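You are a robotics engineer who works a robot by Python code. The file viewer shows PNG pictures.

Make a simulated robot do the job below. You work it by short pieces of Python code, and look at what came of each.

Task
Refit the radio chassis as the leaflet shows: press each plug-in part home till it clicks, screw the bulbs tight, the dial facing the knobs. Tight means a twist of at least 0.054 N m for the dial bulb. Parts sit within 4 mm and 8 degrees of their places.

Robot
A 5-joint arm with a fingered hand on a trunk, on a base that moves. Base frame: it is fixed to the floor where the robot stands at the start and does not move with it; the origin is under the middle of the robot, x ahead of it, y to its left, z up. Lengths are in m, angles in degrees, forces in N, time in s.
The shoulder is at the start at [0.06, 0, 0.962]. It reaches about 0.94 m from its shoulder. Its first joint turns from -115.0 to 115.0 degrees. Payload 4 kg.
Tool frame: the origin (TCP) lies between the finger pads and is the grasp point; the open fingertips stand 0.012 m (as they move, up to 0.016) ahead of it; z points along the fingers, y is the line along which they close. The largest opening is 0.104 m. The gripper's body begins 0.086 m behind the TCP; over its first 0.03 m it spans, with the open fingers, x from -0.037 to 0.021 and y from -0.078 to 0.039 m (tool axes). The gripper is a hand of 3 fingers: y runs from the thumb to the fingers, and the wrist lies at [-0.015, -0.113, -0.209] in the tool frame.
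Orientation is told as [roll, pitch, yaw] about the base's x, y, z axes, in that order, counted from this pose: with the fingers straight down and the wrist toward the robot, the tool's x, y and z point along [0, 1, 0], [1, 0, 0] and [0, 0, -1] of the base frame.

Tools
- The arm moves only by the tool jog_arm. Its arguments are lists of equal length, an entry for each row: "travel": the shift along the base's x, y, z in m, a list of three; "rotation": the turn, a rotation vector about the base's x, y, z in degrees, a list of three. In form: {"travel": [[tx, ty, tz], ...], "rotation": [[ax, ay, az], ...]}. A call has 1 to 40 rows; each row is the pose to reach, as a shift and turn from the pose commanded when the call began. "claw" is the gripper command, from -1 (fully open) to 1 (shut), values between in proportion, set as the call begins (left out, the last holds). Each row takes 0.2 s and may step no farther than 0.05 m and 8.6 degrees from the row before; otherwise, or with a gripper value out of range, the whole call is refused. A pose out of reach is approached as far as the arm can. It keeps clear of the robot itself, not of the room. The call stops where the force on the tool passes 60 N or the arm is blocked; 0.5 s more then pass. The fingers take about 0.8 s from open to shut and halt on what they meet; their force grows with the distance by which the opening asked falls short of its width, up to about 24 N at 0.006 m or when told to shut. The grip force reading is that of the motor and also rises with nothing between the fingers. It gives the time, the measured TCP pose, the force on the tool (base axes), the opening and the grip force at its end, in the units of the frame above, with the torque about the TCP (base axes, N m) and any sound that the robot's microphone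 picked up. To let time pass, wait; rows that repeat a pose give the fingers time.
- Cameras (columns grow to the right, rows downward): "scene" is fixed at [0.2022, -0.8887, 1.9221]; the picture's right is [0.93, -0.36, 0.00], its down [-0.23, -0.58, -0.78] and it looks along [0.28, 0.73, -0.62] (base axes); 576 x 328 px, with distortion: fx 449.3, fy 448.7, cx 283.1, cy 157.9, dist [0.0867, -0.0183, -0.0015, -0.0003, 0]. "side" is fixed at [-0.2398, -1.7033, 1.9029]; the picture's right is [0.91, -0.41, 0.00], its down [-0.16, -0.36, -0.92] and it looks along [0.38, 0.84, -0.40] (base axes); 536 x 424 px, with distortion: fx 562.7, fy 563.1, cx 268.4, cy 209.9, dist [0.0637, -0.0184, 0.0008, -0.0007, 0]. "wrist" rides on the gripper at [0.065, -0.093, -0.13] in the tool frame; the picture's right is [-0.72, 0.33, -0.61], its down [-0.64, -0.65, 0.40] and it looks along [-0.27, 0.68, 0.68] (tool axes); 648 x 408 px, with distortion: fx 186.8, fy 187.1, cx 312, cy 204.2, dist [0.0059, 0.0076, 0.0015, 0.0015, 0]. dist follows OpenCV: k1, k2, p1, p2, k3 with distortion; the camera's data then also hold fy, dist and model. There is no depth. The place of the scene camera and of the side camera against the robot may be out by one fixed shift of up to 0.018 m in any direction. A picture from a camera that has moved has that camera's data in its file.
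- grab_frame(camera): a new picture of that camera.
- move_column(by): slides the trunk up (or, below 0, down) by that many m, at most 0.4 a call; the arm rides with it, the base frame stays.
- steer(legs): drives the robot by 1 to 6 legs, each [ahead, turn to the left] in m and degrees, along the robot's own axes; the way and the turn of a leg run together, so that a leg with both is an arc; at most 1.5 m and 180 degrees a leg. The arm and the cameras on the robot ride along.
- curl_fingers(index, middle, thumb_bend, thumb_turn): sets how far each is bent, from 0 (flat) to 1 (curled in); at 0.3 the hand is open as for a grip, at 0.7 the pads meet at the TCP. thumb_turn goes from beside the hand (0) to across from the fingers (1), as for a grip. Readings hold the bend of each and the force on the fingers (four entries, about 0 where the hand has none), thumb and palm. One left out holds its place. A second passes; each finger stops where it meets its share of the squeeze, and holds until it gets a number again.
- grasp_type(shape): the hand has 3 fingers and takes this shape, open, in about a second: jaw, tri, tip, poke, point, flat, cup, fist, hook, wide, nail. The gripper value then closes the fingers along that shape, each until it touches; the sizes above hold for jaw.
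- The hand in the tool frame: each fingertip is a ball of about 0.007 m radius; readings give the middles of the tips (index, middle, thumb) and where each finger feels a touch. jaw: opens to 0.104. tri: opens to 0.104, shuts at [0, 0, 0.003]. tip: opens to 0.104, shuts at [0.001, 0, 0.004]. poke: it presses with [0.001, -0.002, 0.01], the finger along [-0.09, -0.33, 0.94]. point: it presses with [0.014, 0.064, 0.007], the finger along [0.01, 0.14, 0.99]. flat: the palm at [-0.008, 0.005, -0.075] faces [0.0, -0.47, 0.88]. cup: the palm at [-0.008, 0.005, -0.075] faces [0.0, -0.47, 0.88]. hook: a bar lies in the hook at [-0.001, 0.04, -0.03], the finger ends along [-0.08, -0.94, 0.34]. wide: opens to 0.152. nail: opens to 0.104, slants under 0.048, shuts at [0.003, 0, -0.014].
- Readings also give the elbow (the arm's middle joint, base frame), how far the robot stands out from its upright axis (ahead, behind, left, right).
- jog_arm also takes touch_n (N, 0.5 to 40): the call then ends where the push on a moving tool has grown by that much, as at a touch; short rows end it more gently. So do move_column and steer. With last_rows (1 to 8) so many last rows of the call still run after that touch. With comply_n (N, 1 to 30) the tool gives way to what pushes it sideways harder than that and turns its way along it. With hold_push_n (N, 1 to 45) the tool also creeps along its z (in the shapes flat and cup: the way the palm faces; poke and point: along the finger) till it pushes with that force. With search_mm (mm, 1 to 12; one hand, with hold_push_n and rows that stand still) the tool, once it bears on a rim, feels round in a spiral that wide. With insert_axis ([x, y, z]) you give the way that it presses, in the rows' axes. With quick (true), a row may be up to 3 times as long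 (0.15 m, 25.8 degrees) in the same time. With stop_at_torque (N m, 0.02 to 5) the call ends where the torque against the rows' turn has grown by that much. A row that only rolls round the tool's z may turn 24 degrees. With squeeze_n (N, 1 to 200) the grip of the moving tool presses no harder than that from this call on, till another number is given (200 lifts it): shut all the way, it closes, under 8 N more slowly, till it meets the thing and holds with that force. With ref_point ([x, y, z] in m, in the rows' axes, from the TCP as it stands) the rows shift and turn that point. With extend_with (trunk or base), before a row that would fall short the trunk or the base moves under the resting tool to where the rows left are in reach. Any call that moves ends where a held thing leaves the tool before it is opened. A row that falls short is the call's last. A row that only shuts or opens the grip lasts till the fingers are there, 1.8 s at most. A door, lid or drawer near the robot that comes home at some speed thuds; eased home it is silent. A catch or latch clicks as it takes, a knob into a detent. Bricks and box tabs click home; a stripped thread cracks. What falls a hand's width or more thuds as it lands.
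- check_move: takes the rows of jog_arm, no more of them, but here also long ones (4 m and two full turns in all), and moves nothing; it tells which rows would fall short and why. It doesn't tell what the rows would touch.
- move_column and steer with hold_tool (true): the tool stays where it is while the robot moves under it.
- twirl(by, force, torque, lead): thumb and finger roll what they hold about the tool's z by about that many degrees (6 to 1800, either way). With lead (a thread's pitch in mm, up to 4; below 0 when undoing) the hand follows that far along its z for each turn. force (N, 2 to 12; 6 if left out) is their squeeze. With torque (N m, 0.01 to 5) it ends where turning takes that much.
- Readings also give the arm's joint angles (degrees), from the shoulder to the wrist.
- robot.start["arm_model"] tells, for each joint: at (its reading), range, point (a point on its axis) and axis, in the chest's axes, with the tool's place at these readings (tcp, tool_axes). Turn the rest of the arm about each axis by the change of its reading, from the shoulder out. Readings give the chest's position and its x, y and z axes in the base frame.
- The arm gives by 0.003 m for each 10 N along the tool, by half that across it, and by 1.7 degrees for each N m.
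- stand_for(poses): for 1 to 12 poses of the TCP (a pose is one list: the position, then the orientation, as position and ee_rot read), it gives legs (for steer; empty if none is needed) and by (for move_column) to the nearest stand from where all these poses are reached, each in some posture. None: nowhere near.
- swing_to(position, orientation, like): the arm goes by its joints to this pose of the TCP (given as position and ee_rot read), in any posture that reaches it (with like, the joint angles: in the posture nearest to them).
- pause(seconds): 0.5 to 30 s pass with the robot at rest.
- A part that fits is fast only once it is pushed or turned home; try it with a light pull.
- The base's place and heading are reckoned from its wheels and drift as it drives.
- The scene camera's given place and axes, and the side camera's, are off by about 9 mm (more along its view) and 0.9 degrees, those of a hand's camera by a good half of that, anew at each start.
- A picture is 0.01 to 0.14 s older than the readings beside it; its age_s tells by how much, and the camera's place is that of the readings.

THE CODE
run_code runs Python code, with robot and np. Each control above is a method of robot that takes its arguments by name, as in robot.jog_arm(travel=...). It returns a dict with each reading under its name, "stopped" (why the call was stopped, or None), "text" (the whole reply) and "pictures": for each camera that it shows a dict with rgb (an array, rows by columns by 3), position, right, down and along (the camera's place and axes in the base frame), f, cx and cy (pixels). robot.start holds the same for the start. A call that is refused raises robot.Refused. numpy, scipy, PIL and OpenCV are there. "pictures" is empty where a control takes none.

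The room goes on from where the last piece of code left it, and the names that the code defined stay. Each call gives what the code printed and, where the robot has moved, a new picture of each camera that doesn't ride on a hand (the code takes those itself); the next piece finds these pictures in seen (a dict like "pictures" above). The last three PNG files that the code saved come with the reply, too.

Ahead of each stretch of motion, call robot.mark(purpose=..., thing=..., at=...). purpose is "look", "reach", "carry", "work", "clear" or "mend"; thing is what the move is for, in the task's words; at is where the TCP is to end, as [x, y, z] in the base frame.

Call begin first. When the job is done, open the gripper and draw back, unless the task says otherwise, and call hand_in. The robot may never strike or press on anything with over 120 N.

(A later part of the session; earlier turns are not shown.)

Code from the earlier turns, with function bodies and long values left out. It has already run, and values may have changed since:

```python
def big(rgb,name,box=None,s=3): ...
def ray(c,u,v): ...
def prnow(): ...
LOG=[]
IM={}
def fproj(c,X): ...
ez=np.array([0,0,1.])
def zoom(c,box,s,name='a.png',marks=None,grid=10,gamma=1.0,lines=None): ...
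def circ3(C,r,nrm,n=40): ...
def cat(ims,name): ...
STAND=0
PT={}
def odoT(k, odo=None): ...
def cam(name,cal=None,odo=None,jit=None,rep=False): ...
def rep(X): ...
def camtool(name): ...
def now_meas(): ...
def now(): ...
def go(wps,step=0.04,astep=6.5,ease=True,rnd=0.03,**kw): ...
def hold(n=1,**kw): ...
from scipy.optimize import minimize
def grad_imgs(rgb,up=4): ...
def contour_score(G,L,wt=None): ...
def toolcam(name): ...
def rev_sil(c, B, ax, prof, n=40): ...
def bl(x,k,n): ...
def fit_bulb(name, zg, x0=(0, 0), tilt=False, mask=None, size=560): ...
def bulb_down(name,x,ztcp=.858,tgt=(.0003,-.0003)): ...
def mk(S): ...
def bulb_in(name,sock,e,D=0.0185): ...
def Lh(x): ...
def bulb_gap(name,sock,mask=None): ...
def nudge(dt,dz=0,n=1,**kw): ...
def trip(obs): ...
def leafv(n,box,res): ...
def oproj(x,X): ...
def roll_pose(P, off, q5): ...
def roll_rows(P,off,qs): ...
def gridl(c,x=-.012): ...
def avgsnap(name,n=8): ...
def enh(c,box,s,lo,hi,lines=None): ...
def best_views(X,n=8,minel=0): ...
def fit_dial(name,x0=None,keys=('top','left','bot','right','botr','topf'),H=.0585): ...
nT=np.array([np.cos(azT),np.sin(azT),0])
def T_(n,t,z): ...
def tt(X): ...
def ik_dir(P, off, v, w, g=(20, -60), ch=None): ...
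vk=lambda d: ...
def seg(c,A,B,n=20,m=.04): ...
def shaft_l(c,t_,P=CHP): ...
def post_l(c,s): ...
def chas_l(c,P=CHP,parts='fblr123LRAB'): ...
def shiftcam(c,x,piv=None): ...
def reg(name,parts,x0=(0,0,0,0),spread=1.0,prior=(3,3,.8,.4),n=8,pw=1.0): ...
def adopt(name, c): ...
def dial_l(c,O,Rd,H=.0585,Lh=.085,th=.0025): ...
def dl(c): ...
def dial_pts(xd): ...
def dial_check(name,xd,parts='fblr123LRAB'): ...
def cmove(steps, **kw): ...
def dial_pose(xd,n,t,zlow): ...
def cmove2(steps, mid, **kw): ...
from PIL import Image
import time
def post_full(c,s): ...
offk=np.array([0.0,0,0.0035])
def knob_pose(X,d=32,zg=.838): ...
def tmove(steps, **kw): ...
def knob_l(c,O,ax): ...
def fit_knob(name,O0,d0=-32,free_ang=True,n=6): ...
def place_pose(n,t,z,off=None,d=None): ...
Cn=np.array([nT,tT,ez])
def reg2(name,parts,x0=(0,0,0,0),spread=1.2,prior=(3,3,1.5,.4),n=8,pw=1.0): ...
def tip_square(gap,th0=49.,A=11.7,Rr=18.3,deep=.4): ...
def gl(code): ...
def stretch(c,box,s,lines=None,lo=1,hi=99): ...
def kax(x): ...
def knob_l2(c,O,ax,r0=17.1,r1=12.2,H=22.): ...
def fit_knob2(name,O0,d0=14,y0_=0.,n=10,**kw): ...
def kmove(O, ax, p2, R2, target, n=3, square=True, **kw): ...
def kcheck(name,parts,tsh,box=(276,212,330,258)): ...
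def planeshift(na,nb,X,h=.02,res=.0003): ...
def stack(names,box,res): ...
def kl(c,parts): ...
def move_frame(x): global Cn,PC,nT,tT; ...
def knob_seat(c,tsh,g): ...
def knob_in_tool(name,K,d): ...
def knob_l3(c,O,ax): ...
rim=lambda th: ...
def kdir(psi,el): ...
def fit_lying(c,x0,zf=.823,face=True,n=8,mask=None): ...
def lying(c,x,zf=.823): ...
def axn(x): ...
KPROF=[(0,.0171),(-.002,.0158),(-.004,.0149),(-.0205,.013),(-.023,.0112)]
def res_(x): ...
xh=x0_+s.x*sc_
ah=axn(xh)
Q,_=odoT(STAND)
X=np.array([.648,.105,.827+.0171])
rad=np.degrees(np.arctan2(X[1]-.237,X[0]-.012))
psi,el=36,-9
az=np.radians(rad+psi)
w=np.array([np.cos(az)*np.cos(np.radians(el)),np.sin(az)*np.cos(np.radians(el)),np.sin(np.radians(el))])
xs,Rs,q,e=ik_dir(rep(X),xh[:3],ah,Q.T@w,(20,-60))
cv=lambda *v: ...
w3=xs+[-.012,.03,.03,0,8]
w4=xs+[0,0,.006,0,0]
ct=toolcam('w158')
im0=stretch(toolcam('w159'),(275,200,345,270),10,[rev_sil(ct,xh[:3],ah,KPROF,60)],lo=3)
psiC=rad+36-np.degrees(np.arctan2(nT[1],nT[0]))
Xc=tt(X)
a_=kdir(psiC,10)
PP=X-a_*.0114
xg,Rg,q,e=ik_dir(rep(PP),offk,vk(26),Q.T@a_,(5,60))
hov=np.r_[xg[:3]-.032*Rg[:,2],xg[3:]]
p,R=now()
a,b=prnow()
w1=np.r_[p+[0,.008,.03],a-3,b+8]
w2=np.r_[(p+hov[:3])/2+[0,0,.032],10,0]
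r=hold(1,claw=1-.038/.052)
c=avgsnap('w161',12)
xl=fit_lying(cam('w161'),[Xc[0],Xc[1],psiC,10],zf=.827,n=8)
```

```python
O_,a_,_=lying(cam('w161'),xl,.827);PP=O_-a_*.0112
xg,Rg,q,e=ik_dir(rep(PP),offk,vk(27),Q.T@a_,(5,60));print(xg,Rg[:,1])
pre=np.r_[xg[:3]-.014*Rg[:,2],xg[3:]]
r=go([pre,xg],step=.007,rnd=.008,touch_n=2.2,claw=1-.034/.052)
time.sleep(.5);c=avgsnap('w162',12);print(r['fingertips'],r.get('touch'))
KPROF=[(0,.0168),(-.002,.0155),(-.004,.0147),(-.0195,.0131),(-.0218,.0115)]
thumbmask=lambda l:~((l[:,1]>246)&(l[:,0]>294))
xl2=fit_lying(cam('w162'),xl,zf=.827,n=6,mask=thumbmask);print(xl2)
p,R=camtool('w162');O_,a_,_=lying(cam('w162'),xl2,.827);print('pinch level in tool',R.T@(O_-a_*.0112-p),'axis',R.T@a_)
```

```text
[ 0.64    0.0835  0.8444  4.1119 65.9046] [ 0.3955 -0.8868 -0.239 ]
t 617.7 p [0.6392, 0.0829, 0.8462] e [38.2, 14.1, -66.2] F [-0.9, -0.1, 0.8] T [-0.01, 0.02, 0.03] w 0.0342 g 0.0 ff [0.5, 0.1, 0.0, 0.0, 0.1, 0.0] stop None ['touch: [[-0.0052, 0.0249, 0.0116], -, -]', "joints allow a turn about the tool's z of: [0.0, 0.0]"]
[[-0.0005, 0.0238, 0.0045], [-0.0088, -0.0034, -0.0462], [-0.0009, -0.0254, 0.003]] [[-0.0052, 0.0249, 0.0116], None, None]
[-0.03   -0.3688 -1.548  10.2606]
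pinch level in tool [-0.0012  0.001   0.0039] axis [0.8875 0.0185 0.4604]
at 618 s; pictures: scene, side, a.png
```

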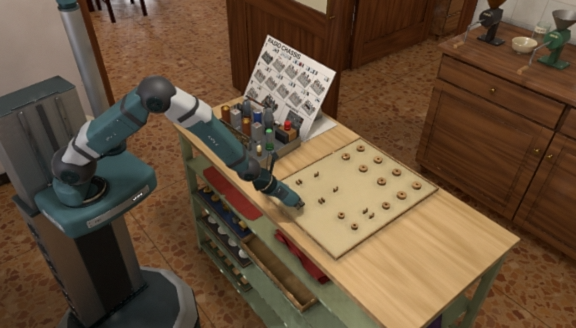

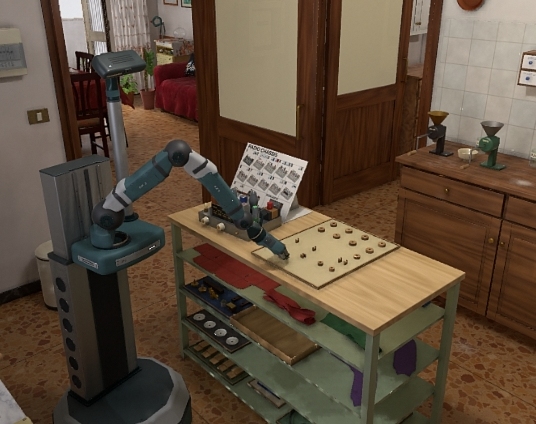

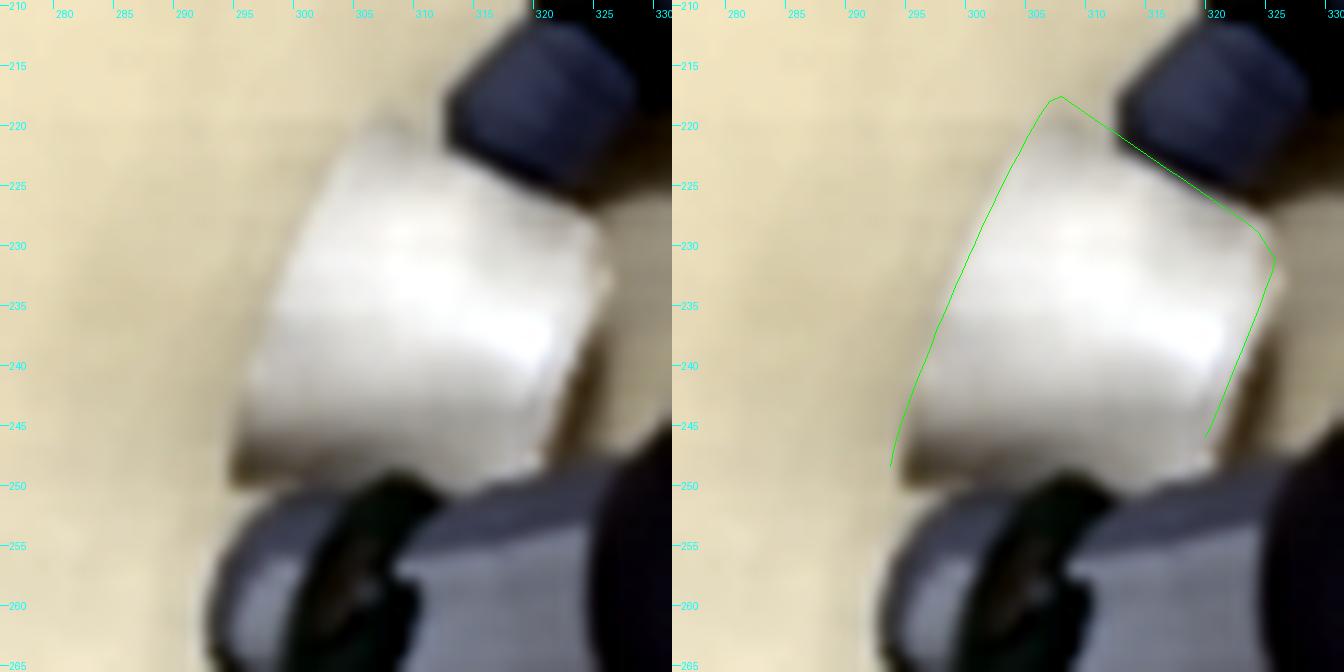

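```python
r=hold(3,claw=1,squeeze_n=5)
time.sleep(.4);c=avgsnap('w163',12);print(r['fingertips'],r.get('touch'),r['width'])
stretch(toolcam('w163'),(278,205,338,265),12,lo=3).save('a.png')
```

```text
t 619.1 p [0.6392, 0.0831, 0.8457] e [38.2, 14.1, -66.2] F [-0.2, -0.7, 0.5] T [0.0, 0.0, 0.0] w 0.0287 g 4.7 ff [3.7, 0.0, 0.0, 0.0, 3.8, 0.1] stop None ['mean force: [0.03, -0.19, 0.38]', 'touch: [[0.0015, 0.0154, 0.0046], -, [0.0014, -0.0138, 0.0021]]', "joints allow a turn about the tool's z of: [0.0, 0.0]"]
[[0.0006, 0.0212, 0.004], [-0.0088, -0.0043, -0.0552], [-0.0003, -0.0191, 0.0028]] [[0.0015, 0.0154, 0.0046], None, [0.0014, -0.0138, 0.0021]] 0.0287
at 619 s; pictures: scene, side, a.png
```

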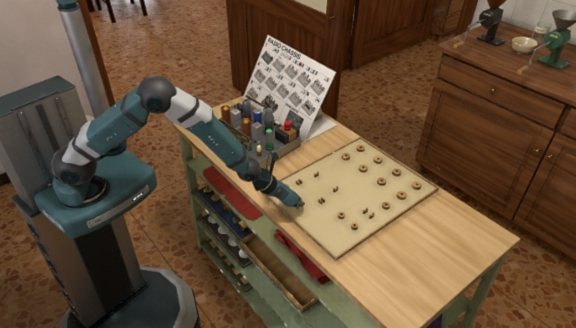

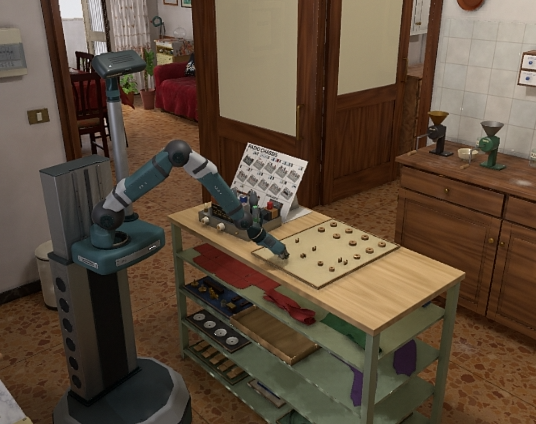

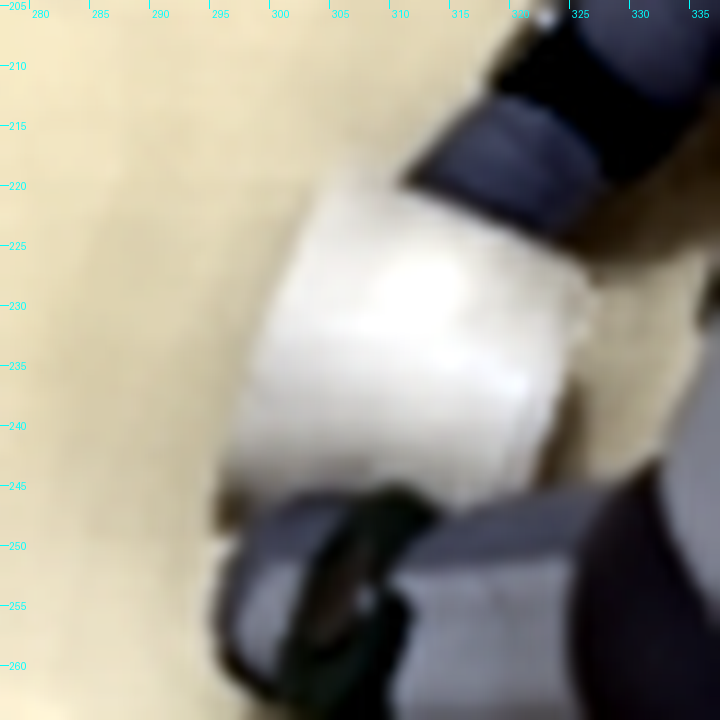

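```python
KO=np.array([.0103,.0005,.0088]);KA=np.array([.888,-.05,.457]);KA/=np.linalg.norm(KA);Q,_=odoT(STAND)
def kpose(n,t,z): return ik_dir(rep(T_(n,t,z)),KO,KA,Q.T@nT,(-15,85))
wd,Rd_,q,e=kpose(-.043,-.1,.849);print(wd,Cn@Q@Rd_)
wc=kpose(-.052,-.125,.858)[0]
p,R=now();a,b=prnow()
w1=np.r_[p+[-.005,0,.03],a-2,b+2];w2=np.r_[rep(T_(-.065,-.22,.878)),-8,78]
robot.mark(purpose='carry',thing='knob',at=wd[:3].tolist())
r=go([w1,w2,wc,wd],step=.028,astep=5.5,rnd=.025)
time.sleep(.5);c=avgsnap('w164',24);ct=toolcam('w164');print(r['fingertips'],r.get('touch'))
x,c2,p2,R2=reg2('w164','fr3RB',spread=2);print(x,'KO',tt(p2+R2@KO))
Ls=[seg(c2,T_(-.02,-.1,.848),T_(-.07,-.1,.848),5,0)];box=(274,210,332,258)
cat([stretch(ct,box,12,Ls,lo=12),stretch(ct,box,12,[rev_sil(ct,KO,KA,KPROF,60),fproj(ct,circ3(KO,.0168,KA))],lo=12)],'a.png')
zoom(c2,(160,165,330,400),4,'b.png',lines=kl(c2,'fr3RB')+knob_seat(c2,0,.002),gamma=.8)
```

```text
[  0.5277   0.3263   0.8522 -16.6451  92.907 ] [[ 0.888  -0.05    0.457 ]
 [-0.3012 -0.8143  0.4962]
 [ 0.3474 -0.5783 -0.7382]]
t 621.9 p [0.5266, 0.326, 0.8508] e [25.3, 35.2, -71.7] F [0.0, 0.1, 0.0] T [0.0, 0.01, -0.01] w 0.0279 g 5.7 ff [3.8, 0.1, 0.0, 0.0, 3.9, 0.0] stop None ['touch: [[0.0015, 0.016, 0.0057], -, [0.0017, -0.0132, 0.002]]', "joints allow a turn about the tool's z of: [10.0, -10.0]"]
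[[0.0006, 0.0212, 0.004], [-0.0079, -0.0033, -0.0569], [-0.0003, -0.0191, 0.0028]] [[0.0015, 0.016, 0.0057], None, [0.0017, -0.0132, 0.002]]
[-0.6882 -0.8675 -0.9808 -0.0759] KO [-0.0442 -0.1009  0.8472]
at 622 s; pictures: scene, side, a.png, b.png
```

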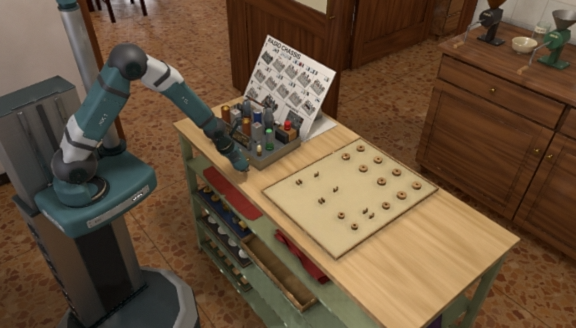

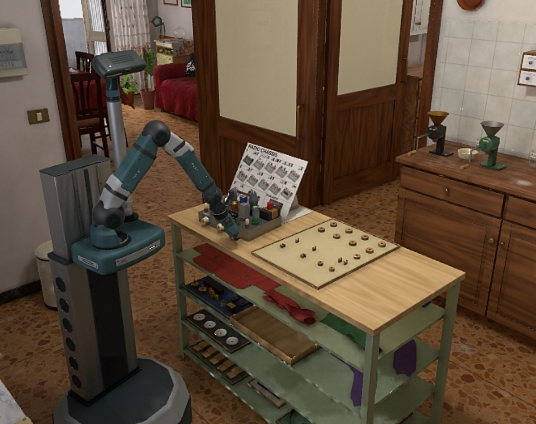

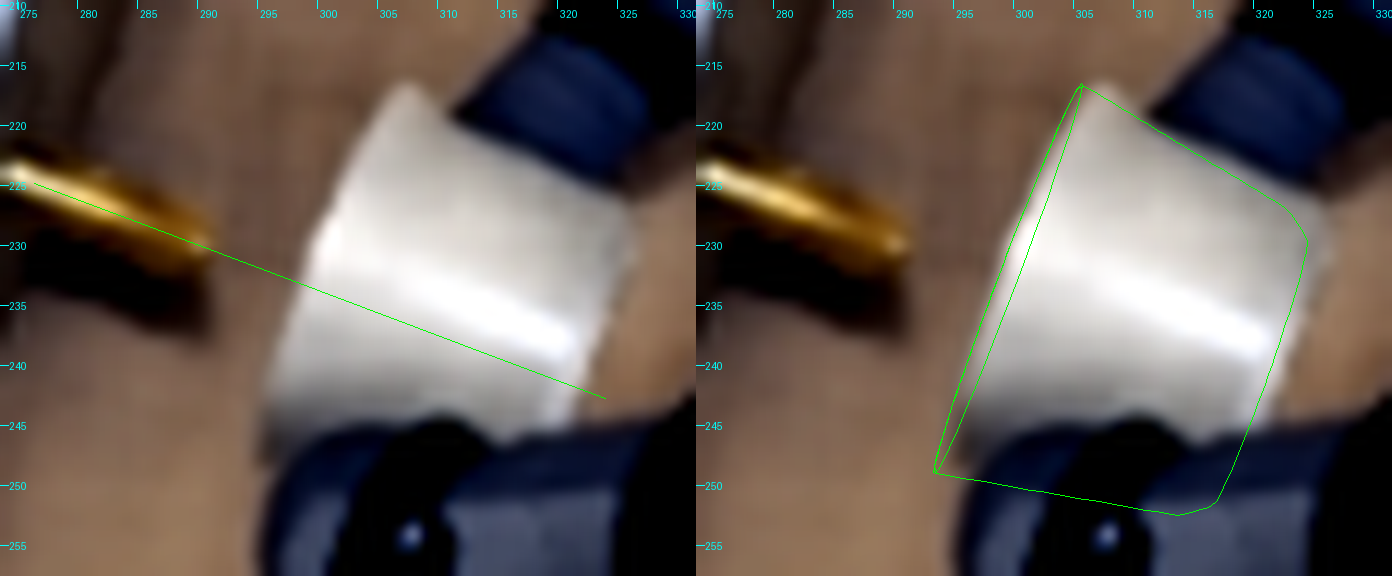

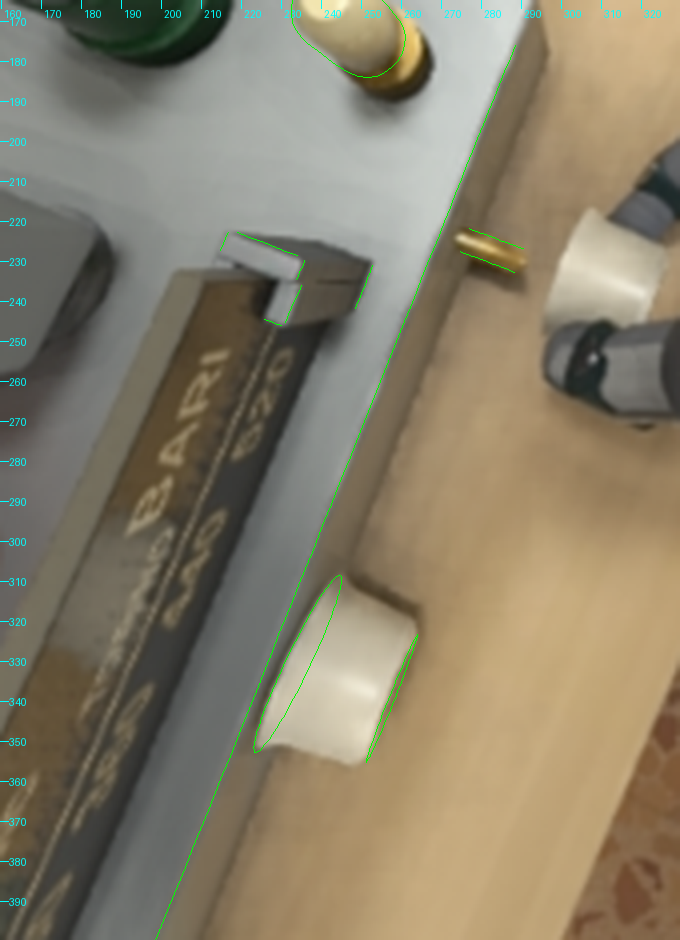

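```python
def fit_knob3(name,O0,d0,ph0,y0_,n=8):
    c=toolcam(name);G=grad_imgs(c['rgb']);sc=np.array([.0005,.0005,.0005,1.5,1.]);x0=np.r_[O0,d0,ph0];rng=np.random.default_rng(0);res=[]
    def LL(x):
        O=x[:3];a=kax(x);v=c['position']-O;u=v-a*(v@a);u/=np.linalg.norm(u);w=np.cross(a,u);w*=np.sign(w[1]);th=np.linspace(-1.45,1.45,40)[:,None]
        E=O-a*.0222;th2=np.linspace(-.6,1.2,18)[:,None]
        return [fproj(c,O+.0171*(np.cos(th)*u+np.sin(th)*w)),seg(c,O-a*.0045+w*.0148,O-a*.0195+w*.0134,18,0),fproj(c,E+.012*(np.cos(th2)*u+np.sin(th2)*w)),seg(c,O-a*.0004+w*.0171,O-a*.002+w*.0164,3,0)]
    def f(y):
        x=x0+y*sc;yy=(x[:3]-kax(x)*.0105)[1];return -contour_score(G,LL(x))+3*((yy-y0_)/.0004)**2
    for k in range(n):
        y0=rng.normal(size=5)*(1.2 if k else 0);s=minimize(f,y0,method='Nelder-Mead',options=dict(xatol=.02,initial_simplex=np.vstack([y0,y0+np.eye(5)*.7])));res.append((s.fun,x0+s.x*sc))
    res.sort(key=lambda a:a[0]);return res,LL
res,LL=fit_knob3('w164',KO+[-.001,0,-.0005],29,-3,.001)
for s,x_ in res[:5]:print(round(s,1),x_)
xk3=res[0][1];ak3=kax(xk3)
cat([stretch(ct,box,12,Ls,lo=12),stretch(ct,box,12,LL(xk3)+[fproj(ct,circ3(xk3[:3],.003,ak3))],lo=12)],'a.png')
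print('hole',tt(p2+R2@xk3[:3]),'axis',Cn@R2@ak3,'pinch level',xk3[:3]-ak3*.0105,fproj(ct,xk3[:3]))
```

```text
-55.0 [ 0.0085  0.0012  0.0074 34.3979  1.1309]
-55.0 [ 0.0085  0.0012  0.0074 34.4029  1.1352]
-55.0 [ 0.0085  0.0012  0.0074 34.406   1.1433]
-55.0 [ 0.0085  0.0012  0.0074 34.4097  1.1426]
-55.0 [ 0.0085  0.0012  0.0074 34.3975  1.1269]
hole [-0.0465 -0.1017  0.8472] axis [ 0.9906  0.0129 -0.1364] pinch level [-0.0001  0.001   0.0015] [[302.1    232.6135]]
at 622 s; pictures: a.png
```

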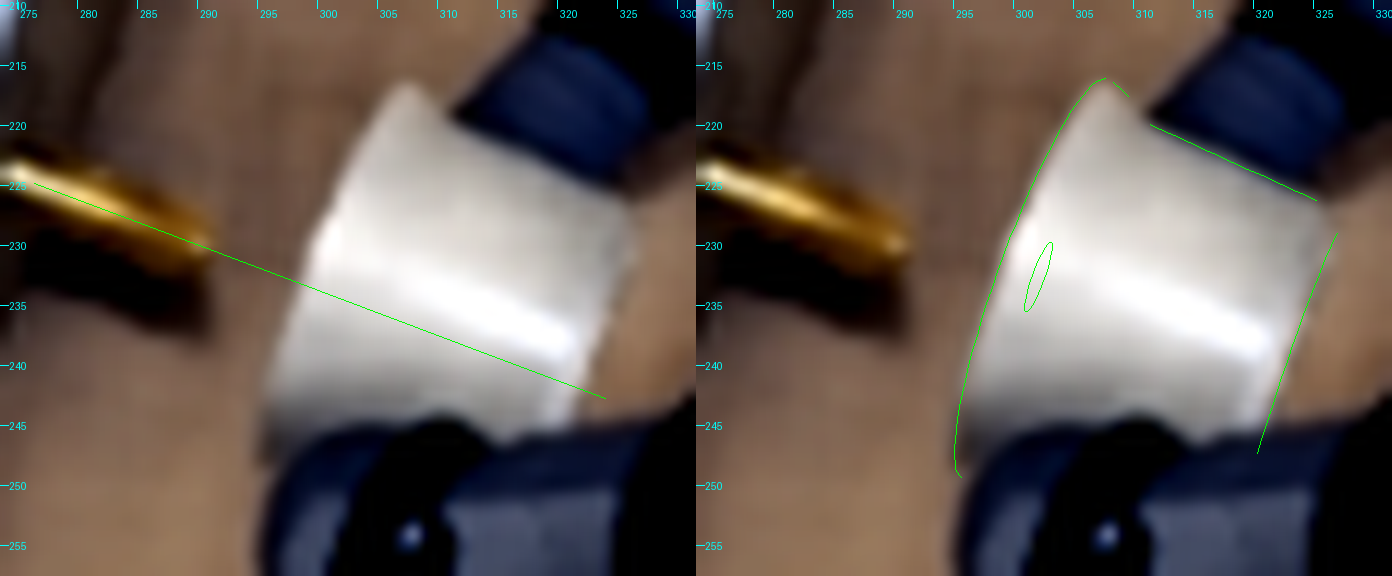

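```python
ims=[]
for nm,y0_ in(('w162',.0003),('w163',.001)):
    res_,LL_=fit_knob3(nm,KO+[-.001,0,-.0005],29,-1,y0_,n=6);print(nm,[(round(s,1),x_) for s,x_ in res_[:3]])
    c_=toolcam(nm);ims.append(stretch(c_,(288,210,332,256),10,LL_(res_[0][1]),lo=5))
ims.append(stretch(ct,(288,210,332,256),10,None,lo=5))
cat(ims,'a.png')
cat([stretch(toolcam(nm),(288,210,332,256),10,None,lo=5) for nm in('w162','w163','w164')],'b.png')
```

```text
w162 [(np.float64(-49.3), array([ 0.0077,  0.0007,  0.0082, 32.6004,  2.197 ])), (np.float64(-49.3), array([ 0.0077,  0.0007,  0.0082, 32.6048,  2.213 ])), (np.float64(-49.3), array([ 0.0077,  0.0007,  0.0082, 32.628 ,  2.2211]))]
w163 [(np.float64(-47.7), array([ 0.008 ,  0.0013,  0.0071, 34.776 ,  1.6045])), (np.float64(-47.7), array([ 0.008 ,  0.0013,  0.0071, 34.7941,  1.6156])), (np.float64(-47.7), array([ 0.008 ,  0.0013,  0.0071, 34.7817,  1.6031]))]
at 622 s; pictures: a.png, b.png
```

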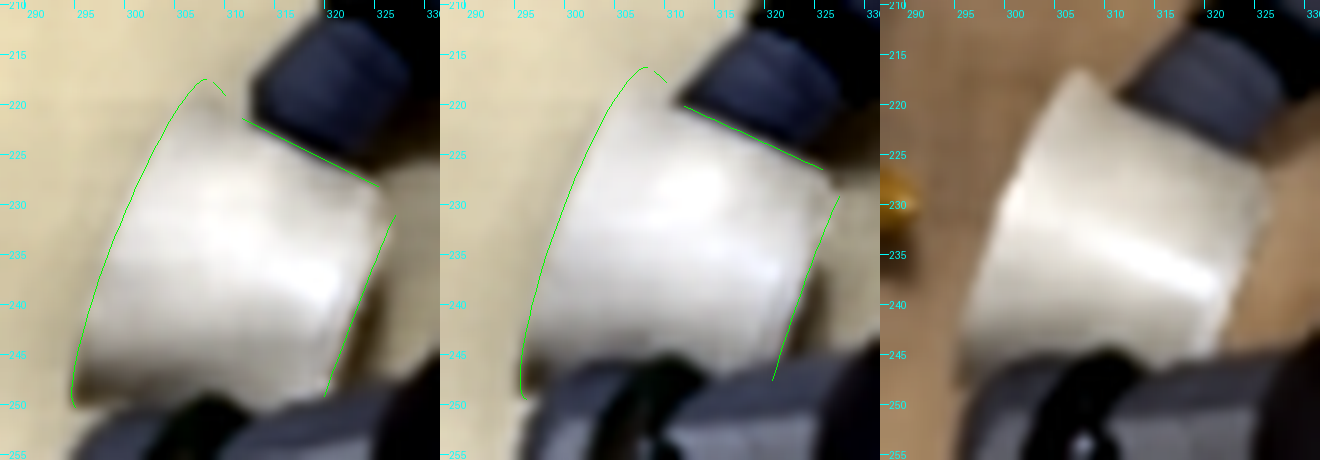

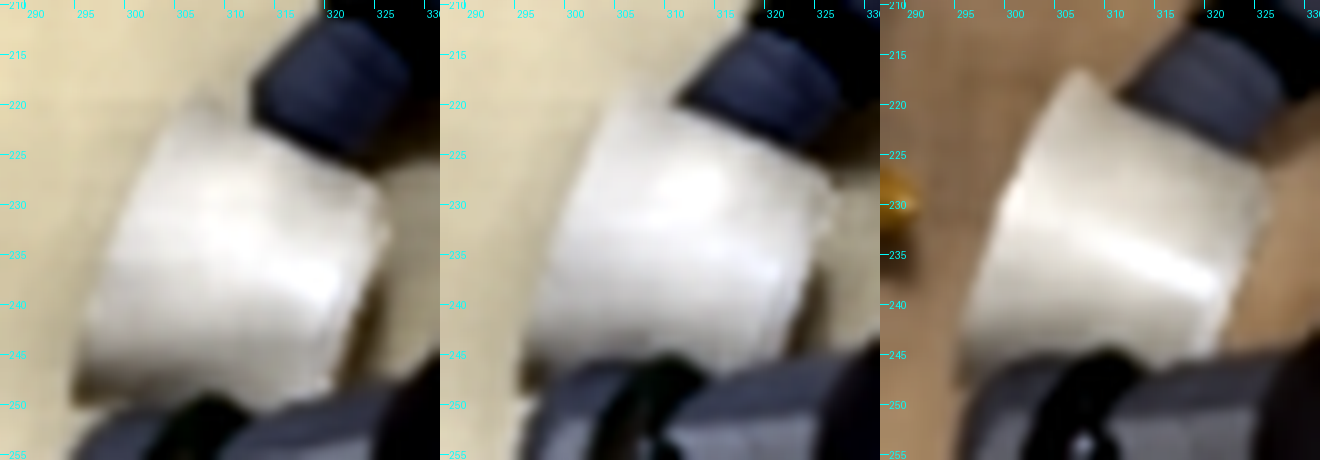

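```python
o,d=ray(ct,301.2,232.5);KO=o+d*(.0006-o[1])/d[1];KA=kax([0,0,0,30.5,-1.2]);print(KO,tt(p2+R2@KO),Cn@R2@KA)
r=kmove(KO,KA,p2,R2,(-.039,-.1003,.848),n=3)
def kcheck3(name):
    time.sleep(.4);avgsnap(name,16);x,c2,p2,R2=reg2(name,'fbr3RB',n=6);ct=toolcam(name)
    print('reg',x,'hole',np.round((tt(p2+R2@KO)-[0,-.1,.848])*1000,2),'axis',Cn@R2@KA)
    x_,_,p_,R_=reg2(name,'fr3RB',n=6);print('  alt',np.round((tt(p_+R_@KO)-[0,-.1,.848])*1000,2),'kin',np.round((tt(camtool(name)[0]+camtool(name)[1]@KO)-[0,-.1,.848])*1000,2))
    Ls=[seg(c2,T_(-.02,-.1,.848),T_(-.065,-.1,.848),5,0)]
    cat([stretch(ct,box,12,None,lo=12),stretch(ct,box,12,Ls+[fproj(ct,circ3(KO,.0171,KA)),fproj(ct,circ3(KO,.003,KA))],lo=12)],'a.png');return c2,p2,R2
c2,p2,R2=kcheck3('w165')
```

```text
[0.0095 0.0006 0.0073] [-0.0456 -0.1015  0.848 ] [ 0.9983  0.0065 -0.0578]
t 623.0 p [0.5341, 0.3306, 0.8503] e [29.3, 34.9, -69.6] F [0.2, 0.3, -0.5] T [-0.03, 0.03, 0.01] w 0.0266 g 4.4 ff [3.8, 0.1, 0.0, 0.1, 3.8, 0.0] stop None ['touch: [[0.0003, 0.0158, 0.005], -, [0.0017, -0.0131, 0.0022]]', "joints allow a turn about the tool's z of: [10.0, -10.0]"]
reg [-0.3725 -1.3619 -0.2486 -0.2101] hole [-38.47   0.02   0.51] axis [ 1.      0.0024 -0.0032]
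  alt [-38.56  -0.01   0.66] kin [-37.23   0.99   0.76]
at 623 s; pictures: scene, side, a.png
```

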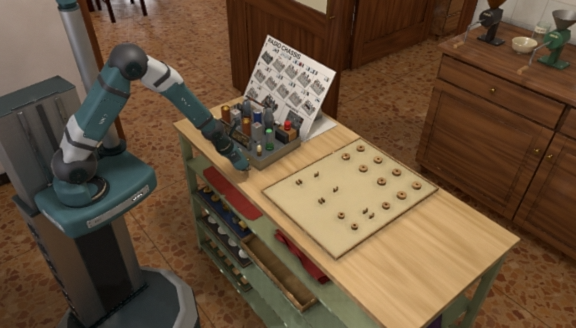

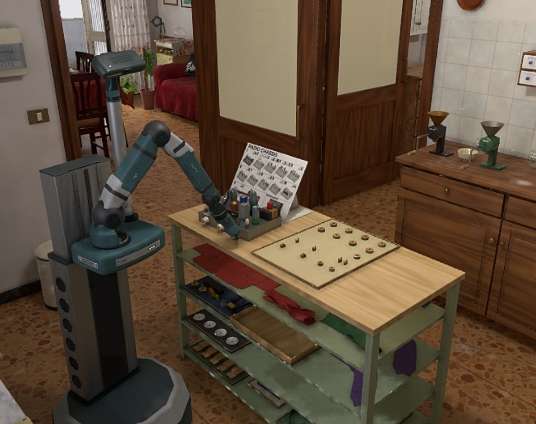

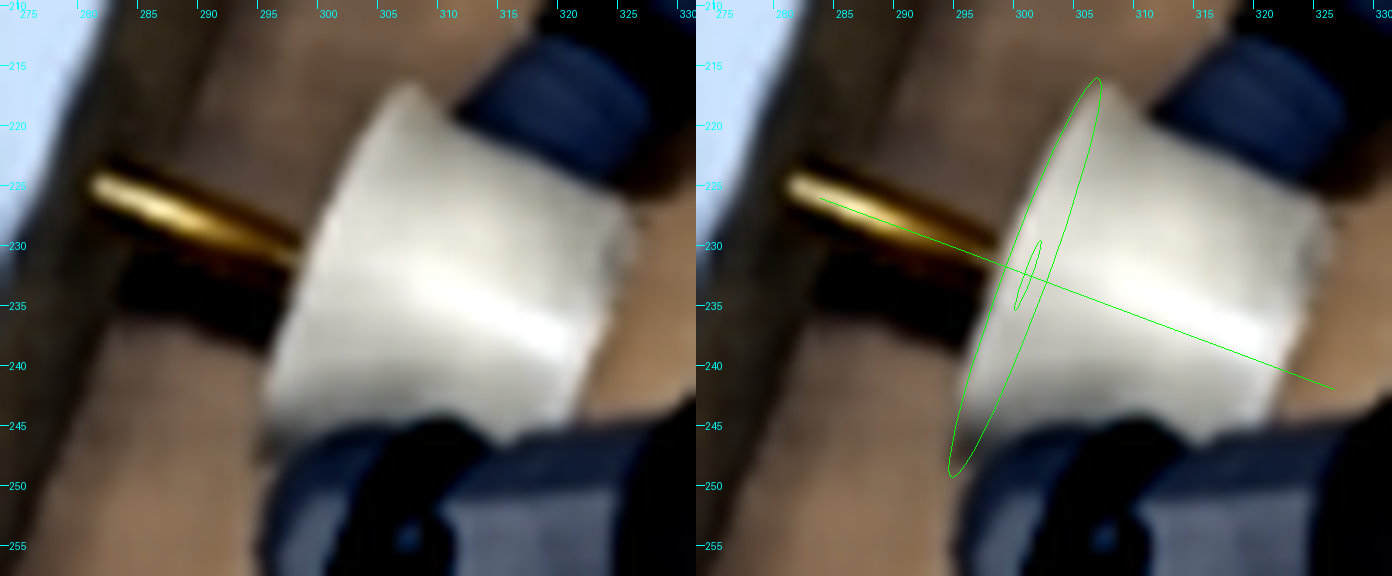

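```python
p,R=now();pm=now_meas()[0]
robot.mark(purpose='work',thing='knob',at=(p+Q.T@nT*.018).tolist())
r=cmove([(k,-.2,0) for k in(1,2,3,4,5,6.5,8,10)],touch_n=2.2)
print('F',Cn@Q@r['force'],Cn@Q@(now_meas()[0]-pm)*1000)
c2,p2,R2=kcheck3('w166')
```

```text
t 624.9 p [0.5437, 0.3343, 0.8506] e [29.4, 34.9, -69.6] F [-0.4, -0.2, -0.7] T [-0.02, -0.01, 0.0] w 0.0257 g 5.0 ff [3.8, 0.0, 0.0, 0.0, 3.6, 0.1] stop None ['touch: [[-0.0006, 0.0157, 0.0047], -, [0.0025, -0.0142, 0.003]]', "joints allow a turn about the tool's z of: [10.0, -10.0]"]
F [-0.4456 -0.0382 -0.7   ] [10.2878 -0.1063  0.3   ]
reg [-1.028  -2.028  -1.0267 -0.3049] hole [-28.26  -0.16   0.94] axis [ 1.      0.0026 -0.0031]
  alt [-28.35  -0.19   1.13] kin [-25.99   1.16   1.97]
at 625 s; pictures: scene, side, a.png
```

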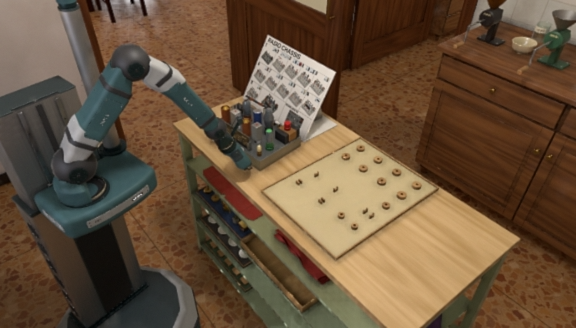

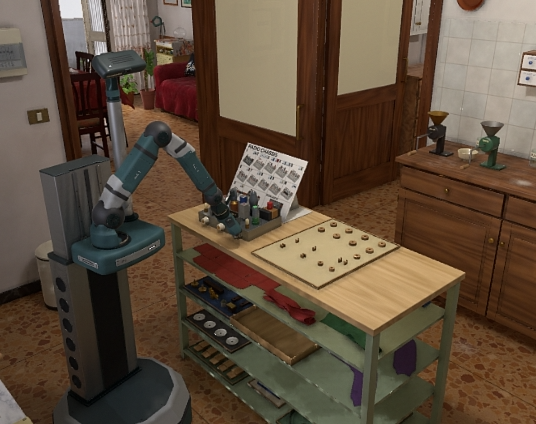

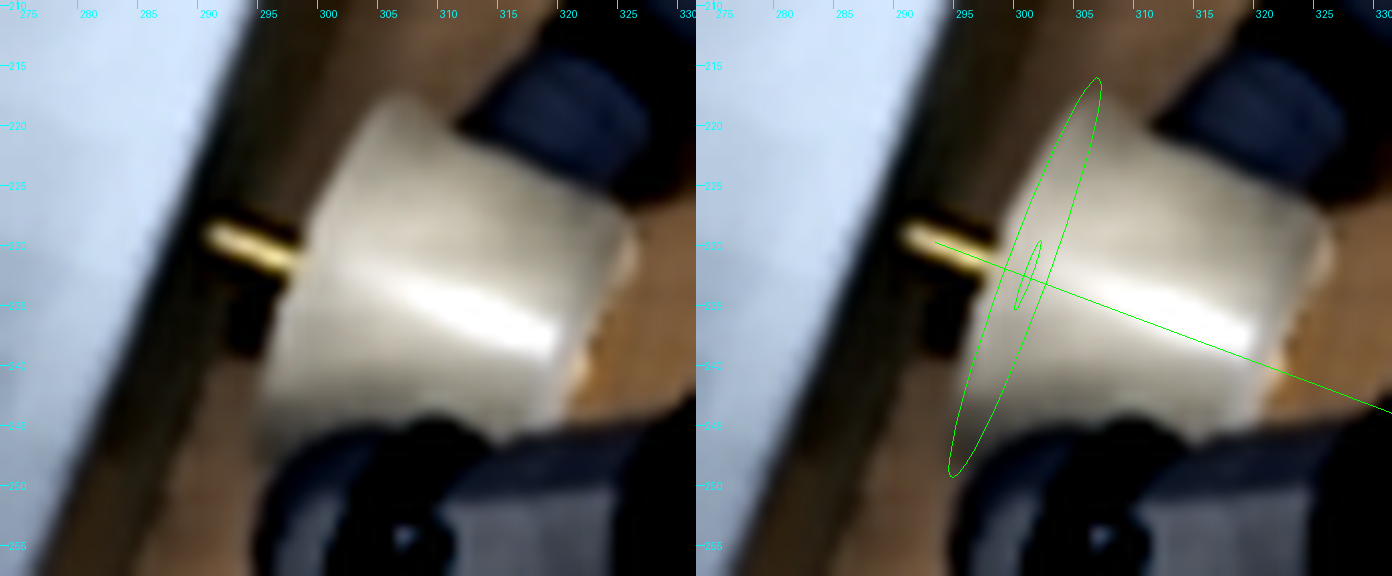

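```python
pm=now_meas()[0]
r=cmove([(k,0,-.4) for k in(2,4.5,7,9,10.5,12,13,14)],touch_n=8,squeeze_n=15)
print('F',Cn@Q@r['force'],Cn@Q@(now_meas()[0]-pm)*1000)
c2,p2,R2=kcheck3('w167')
```

```text
t 626.8 p [0.5532, 0.3388, 0.851] e [29.1, 34.9, -69.3] F [-6.4, -3.2, -0.7] T [0.01, 0.04, -0.03] w 0.0251 g 14.7 ff [13.9, 0.0, 0.0, 0.1, 14.1, 0.0] stop None ['touch: [[0.0002, 0.0163, 0.0042], -, [-0.0009, -0.0123, 0.0022]]', "joints allow a turn about the tool's z of: [10.0, -10.0]"]
F [-7.1293 -0.6106 -0.7   ] [10.4903  0.674   0.4   ]
reg [ 0.3987 -2.0463  0.6433 -0.2669] hole [-17.61  -0.2   -0.08] axis [ 0.9999  0.0107 -0.0084]
  alt [-17.64  -0.19   0.  ] kin [-16.71   1.76  -0.73]
at 627 s; pictures: scene, side, a.png
```

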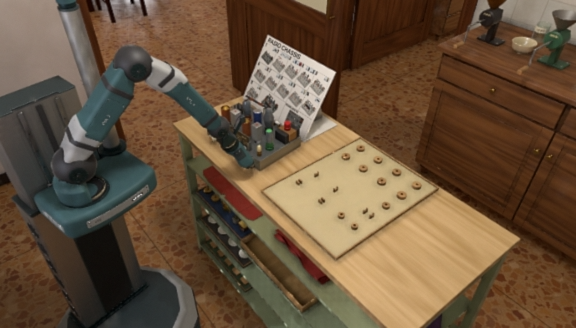

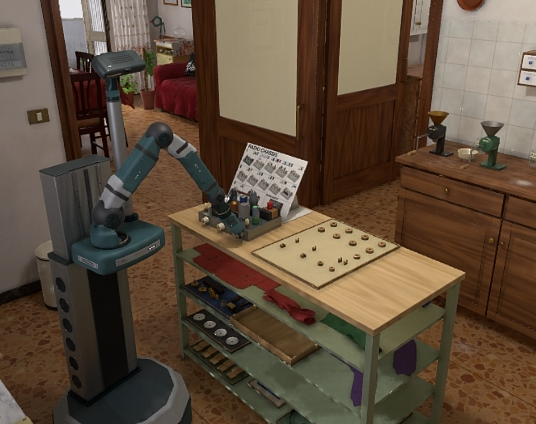

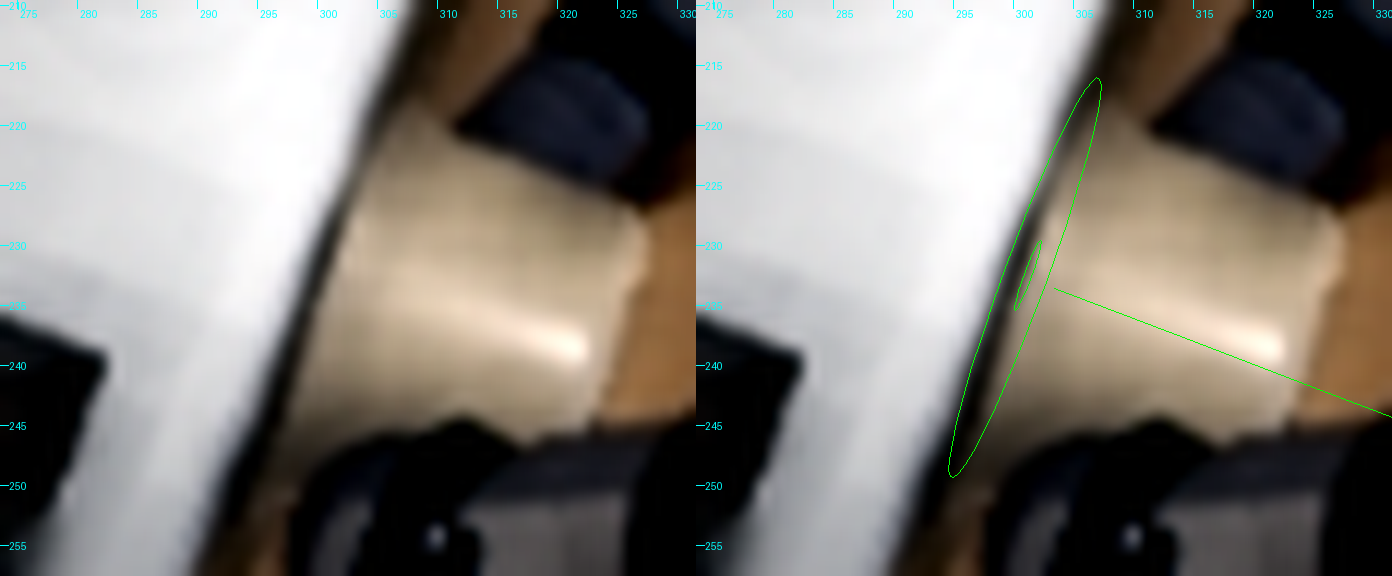

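```python
print([(k,v['st']['time_s']) for k,v in IM.items() if 'st' in v and v['st']['time_s']<330])
for l in LOG:
    if 60<l['time_s']<140 or 245<l['time_s']<312: print(l['time_s'],l['position'],l['force'],l['grip_force'],str(l['stopped'])[:200] if l['stopped'] and 'changed' not in l['stopped'] else ('touch' if l['stopped'] else ''),[x for x in l['text'].split('\n') if 'heard' in x])
```

```text
[('w0', 0.0), ('w1', 2.9), ('w2', 9.5), ('w3', 14.5), ('w4', 16.0), ('w5', 18.8), ('w6', 19.6), ('w7', 20.2), ('w8', 22.2), ('w9', 22.9), ('w10', 24.0), ('w11', 25.6), ('w12', 28.7), ('w13', 30.7), ('w14', 32.5), ('w15', 34.6), ('w16', 35.5), ('w17', 35.5), ('w18', 36.8), ('w19', 37.6), ('w20', 39.0), ('w21', 41.4), ('w22', 42.7), ('w23', 43.6), ('w24', 46.2), ('w25', 49.4), ('w26', 51.1), ('w27', 53.6), ('w28', 55.3), ('w29', 57.9), ('w30', 59.8), ('w31', 61.6), ('w32', 66.1), ('w33', 70.8), ('w34', 77.3), ('g_cap', 80.4), ('w35', 81.6), ('w36', 85.9), ('w37', 88.5), ('w38', 95.0), ('g_redplug', 97.8), ('w39', 98.9), ('w40', 102.5), ('w41', 104.8), ('w42', 105.9), ('w43', 108.7), ('w44', 113.9), ('g_tubeB', 116.6), ('l_tubeB', 118.2), ('w45', 122.7), ('w46', 136.3), ('w47', 142.3), ('g_tubeK', 145.3), ('l_tubeK', 146.8), ('w48', 150.3), ('w49', 153.2), ('w50', 159.0), ('g_y1', 162.0), ('l_y1', 163.2), ('w51', 167.3), ('w52', 178.2), ('g_y2', 181.2), ('l_y2', 182.4), ('w53', 186.4), ('w54', 194.4), ('g_sh1', 198.9), ('l_sh1', 200.0), ('w55', 201.5), ('g_sh1b', 203.7), ('l_sh1b', 204.9), ('w56', 204.9), ('w57', 209.2), ('w58', 213.5), ('w59', 214.7), ('w60', 220.5), ('g_sh2', 223.3), ('w61', 227.0), ('w62', 232.5), ('w63', 237.2), ('g_if1', 239.6), ('l_if1', 240.9), ('w64', 250.3), ('w65', 251.6), ('w66', 253.3), ('w67', 257.1), ('w68', 263.0), ('w69', 264.9), ('g_if2', 267.2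), ('l_if2', 268.6), ('w70', 273.4), ('w71', 274.5), ('w72', 279.3), ('w73', 295.3), ('w74', 297.0), ('g_eye', 299.3), ('l_eye', 300.6), ('w75', 304.5), ('w76', 313.3), ('w77', 315.0), ('g_b1', 316.7), ('l_b1', 318.0), ('w78', 322.4), ('w79', 324.6)]
61.6 [0.6774, 0.592, 0.9277] [-1.6, -1.9, 1.8] 5.2 touch ['heard: snap']
62.4 [0.6764, 0.5921, 0.9294] [-1.6, 0.5, -3.9] 5.1  []
64.7 [0.6776, 0.5919, 0.9293] [1.4, 0.1, -0.5] 0.1  []
66.1 [0.641, 0.5743, 1.0261] [1.1, 0.5, 0.2] 0.1  []
70.8 [0.3123, 0.606, 1.0256] [0.0, -0.1, 0.2] 0.1  []
71.7 [0.3123, 0.606, 1.0255] [0.0, -0.3, -1.3] 0.2  []
77.3 [1.0432, 0.0929, 0.9381] [0.5, 0.5, -0.1] 0.0  []
78.7 [1.0465, 0.0958, 0.888] [0.3, 0.3, -0.1] 0.0  []
80.4 [1.0464, 0.0958, 0.8882] [0.6, -0.2, 0.4] 11.9  []
81.6 [1.0464, 0.0957, 0.9167] [0.0, 0.0, -1.5] 12.0  []
85.9 [0.6413, 0.5064, 0.9536] [0.0, -0.1, -0.9] 12.3  []
88.5 [0.6437, 0.5015, 0.9279] [-1.5, 3.3, 1.1] 12.0 touch ['heard: snap']
89.3 [0.6438, 0.5013, 0.9282] [-1.5, 4.5, -2.4] 11.5  []
90.8 [0.644, 0.5026, 0.9292] [0.2, -0.1, -0.1] 0.0  []
95.0 [0.9202, -0.0374, 0.8904] [-0.6, 0.4, 0.5] 0.1  []
96.2 [0.9211, -0.0364, 0.8544] [0.8, -0.5, 0.0] 0.0  []
97.8 [0.921, -0.0364, 0.8549] [1.2, -0.2, 0.4] 9.9  []
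98.9 [0.9203, -0.0366, 0.8839] [-0.1, -0.1, -0.7] 9.8  []
102.5 [0.7285, 0.3944, 0.9572] [-0.6, -0.6, 0.3] 10.1  []
104.8 [0.7288, 0.3943, 0.9417] [-0.1, -1.3, 0.0] 9.9 touch []
105.9 [0.7292, 0.3942, 0.9396] [-2.7, 0.0, 10.6] 14.9  []
108.7 [0.7284, 0.3952, 0.9344] [-0.4, -1.7, 2.2] 20.0 stopped in row 3: it sank and bears again, or is held from two sides; the commanded pose is now the measured one ['heard: snap']
109.6 [0.7283, 0.3951, 0.9347] [0.0, -1.2, -1.9] 20.4  []
110.9 [0.7286, 0.395, 0.9365] [-0.1, 0.9, 0.2] 0.1  []
113.9 [1.0242, 0.1825, 0.9539] [-0.3, -0.2, -0.2] 0.0  []
115.3 [1.0208, 0.1804, 0.9019] [0.3, -1.0, -0.8] 0.1  []
116.6 [1.0208, 0.1806, 0.9021] [-0.1, 0.9, 0.2] 7.9  []
118.2 [1.0207, 0.1797, 0.9309] [-1.0, 0.4, -0.6] 11.6  []
122.7 [0.6146, 0.5594, 0.966] [0.2, -1.2, 0.3] 12.1  []
125.0 [0.6179, 0.5577, 0.9475] [-1.0, -0.1, 1.4] 12.2 touch []
136.3 [0.6171, 0.5582, 0.9437] [0.3, -1.2, 1.4] 17.6 stopped in row 3: it sank and bears again, or is held from two sides; the commanded pose is now the measured one ['heard: snap']
137.3 [0.6174, 0.558, 0.9441] [0.1, -0.8, -3.5] 18.0  []
138.7 [0.6164, 0.5578, 0.946] [-0.4, -0.7, 0.8] 0.1  []
245.7 [0.4012, 0.6135, 1.0334] [0.6, 0.6, -0.6] 10.3  []
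250.3 [0.5664, 0.5141, 1.0328] [-0.1, 0.0, 0.1] 10.4  []
251.6 [0.5639, 0.5173, 0.9593] [-0.2, 0.0, -0.6] 10.4  []
253.3 [0.5618, 0.5171, 0.9495] [1.0, 0.3, 2.9] 10.1 touch []
254.9 [0.5646, 0.5171, 0.9429] [-0.8, 0.6, 0.0] 9.8  []
256.2 [0.5646, 0.5171, 0.9373] [-2.9, -2.2, 15.3] 19.1  ['heard: snap']
257.1 [0.5631, 0.5169, 0.9391] [2.9, -0.9, -2.5] 19.1  []
258.1 [0.5639, 0.5166, 0.9397] [0.1, 0.1, -0.5] 0.1  []
259.4 [0.5644, 0.5169, 1.0252] [-0.4, -0.7, -0.2] 0.2  []
263.0 [0.8329, -0.0043, 1.0247] [-0.9, -0.3, -0.5] 0.1  []
264.9 [0.9924, -0.0307, 0.931] [-0.3, -0.3, 0.2] 0.0  []
266.1 [0.9937, -0.029, 0.8966] [-0.7, -0.2, -0.1] 0.2  []
267.2 [0.9939, -0.0287, 0.8969] [0.6, 0.9, 0.9] 9.6  []
268.6 [0.9924, -0.029, 0.9337] [-0.9, -0.2, 0.0] 10.0  []
270.8 [0.7199, 0.0123, 1.0108] [0.3, -0.4, -0.4] 10.3  []
273.4 [0.6137, 0.4002, 1.011] [0.4, -0.2, -0.8] 10.2  []
274.5 [0.611, 0.4035, 0.9578] [-0.5, 0.8, -0.9] 10.3  []
275.9 [0.6144, 0.4042, 0.946] [0.4, -0.1, 0.5] 9.7  []
277.2 [0.6138, 0.4041, 0.9378] [2.3, -0.2, 12.1] 18.8  ['heard: snap']
278.2 [0.6131, 0.4038, 0.9422] [0.3, -0.8, -0.1] 19.1  ['heard: pop']
279.3 [0.6129, 0.4038, 0.9426] [0.2, 0.0, -0.7] 0.1  []
280.2 [0.6135, 0.4033, 0.9412] [-0.5, -0.2, 0.7] 12.0  []
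280.9 [0.6129, 0.4021, 0.9478] [0.2, 0.1, -0.4] 18.6  []
283.1 [0.6139, 0.4044, 0.9385] [-0.4, 0.2, 3.2] 18.8 touch ['heard: snap']
283.9 [0.6136, 0.4041, 0.9387] [2.2, 1.8, 0.6] 19.2  []
285.2 [0.6137, 0.4042, 0.9389] [0.7, 0.0, -0.6] 19.4 touch []
286.1 [0.6138, 0.4043, 0.9389] [-0.1, 0.0, -0.1] 0.1  []
290.7 [0.4977, -0.3932, 1.0095] [0.1, 0.3, -0.2] 0.0  []
295.3 [0.9738, 0.0098, 1.0093] [0.2, 0.0, 0.7] 0.1  []
297.0 [1.0676, 0.0075, 0.9342] [-0.3, 1.2, 0.1] 0.1  []
298.0 [1.0673, 0.0052, 0.8948] [0.2, 1.2, -0.6] 0.0  []
299.3 [1.0672, 0.0053, 0.8948] [0.0, -0.1, 0.0] 10.9  []
300.6 [1.0677, 0.0072, 0.9231] [0.2, -0.4, 0.1] 11.1  []
304.5 [0.638, 0.3521, 0.9568] [-0.5, -0.5, -0.3] 10.9  []
305.8 [0.6368, 0.3521, 0.943] [-0.5, -0.3, 1.6] 11.2  []
307.1 [0.6379, 0.3514, 0.9341] [0.7, -0.8, 11.2] 19.5  ['heard: snap']
308.1 [0.637, 0.3509, 0.9365] [1.1, -1.0, -2.6] 19.2  []
309.3 [0.6365, 0.3524, 0.937] [-0.3, 0.4, -0.3] 0.0  []
at 627 s; pictures: none, as the robot has not moved
```

```python
ims=[]
for nm in('w41','w42','w43'):
    c_=cam(nm);u,v=fproj(c_,PT['red'])[0].astype(int);print(nm,u,v,camtool(nm)[0])
    L=[fproj(c_,circ3(PT['red']+[0,0,h],.012,ez)) for h in(0,)]
    ims.append(zoom(c_,(u-22,v-28,u+26,v+20),10,None,gamma=.6,grid=5,lines=L))
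cat(ims,'a.png')
ims=[]
for nm,k in(('w72','white2'),('w67','white1')):
    c_=cam(nm);u,v=fproj(c_,PT[k])[0].astype(int);print(nm,u,v,camtool(nm)[0])
    ims.append(zoom(c_,(u-20,v-25,u+30,v+25),14,None,gamma=.6,grid=5,lines=[fproj(c_,circ3(PT[k],.015,ez))]))
cat(ims,'b.png')
```

```text
w41 302 242 [0.7193 0.4022 0.9396]
w42 303 242 [0.719  0.4026 0.939 ]
w43 305 240 [0.7192 0.4012 0.9353]
w72 282 251 [0.6037 0.4177 0.9405]
w67 283 251 [0.5519 0.5303 0.9388]
at 627 s; pictures: a.png, b.png
```

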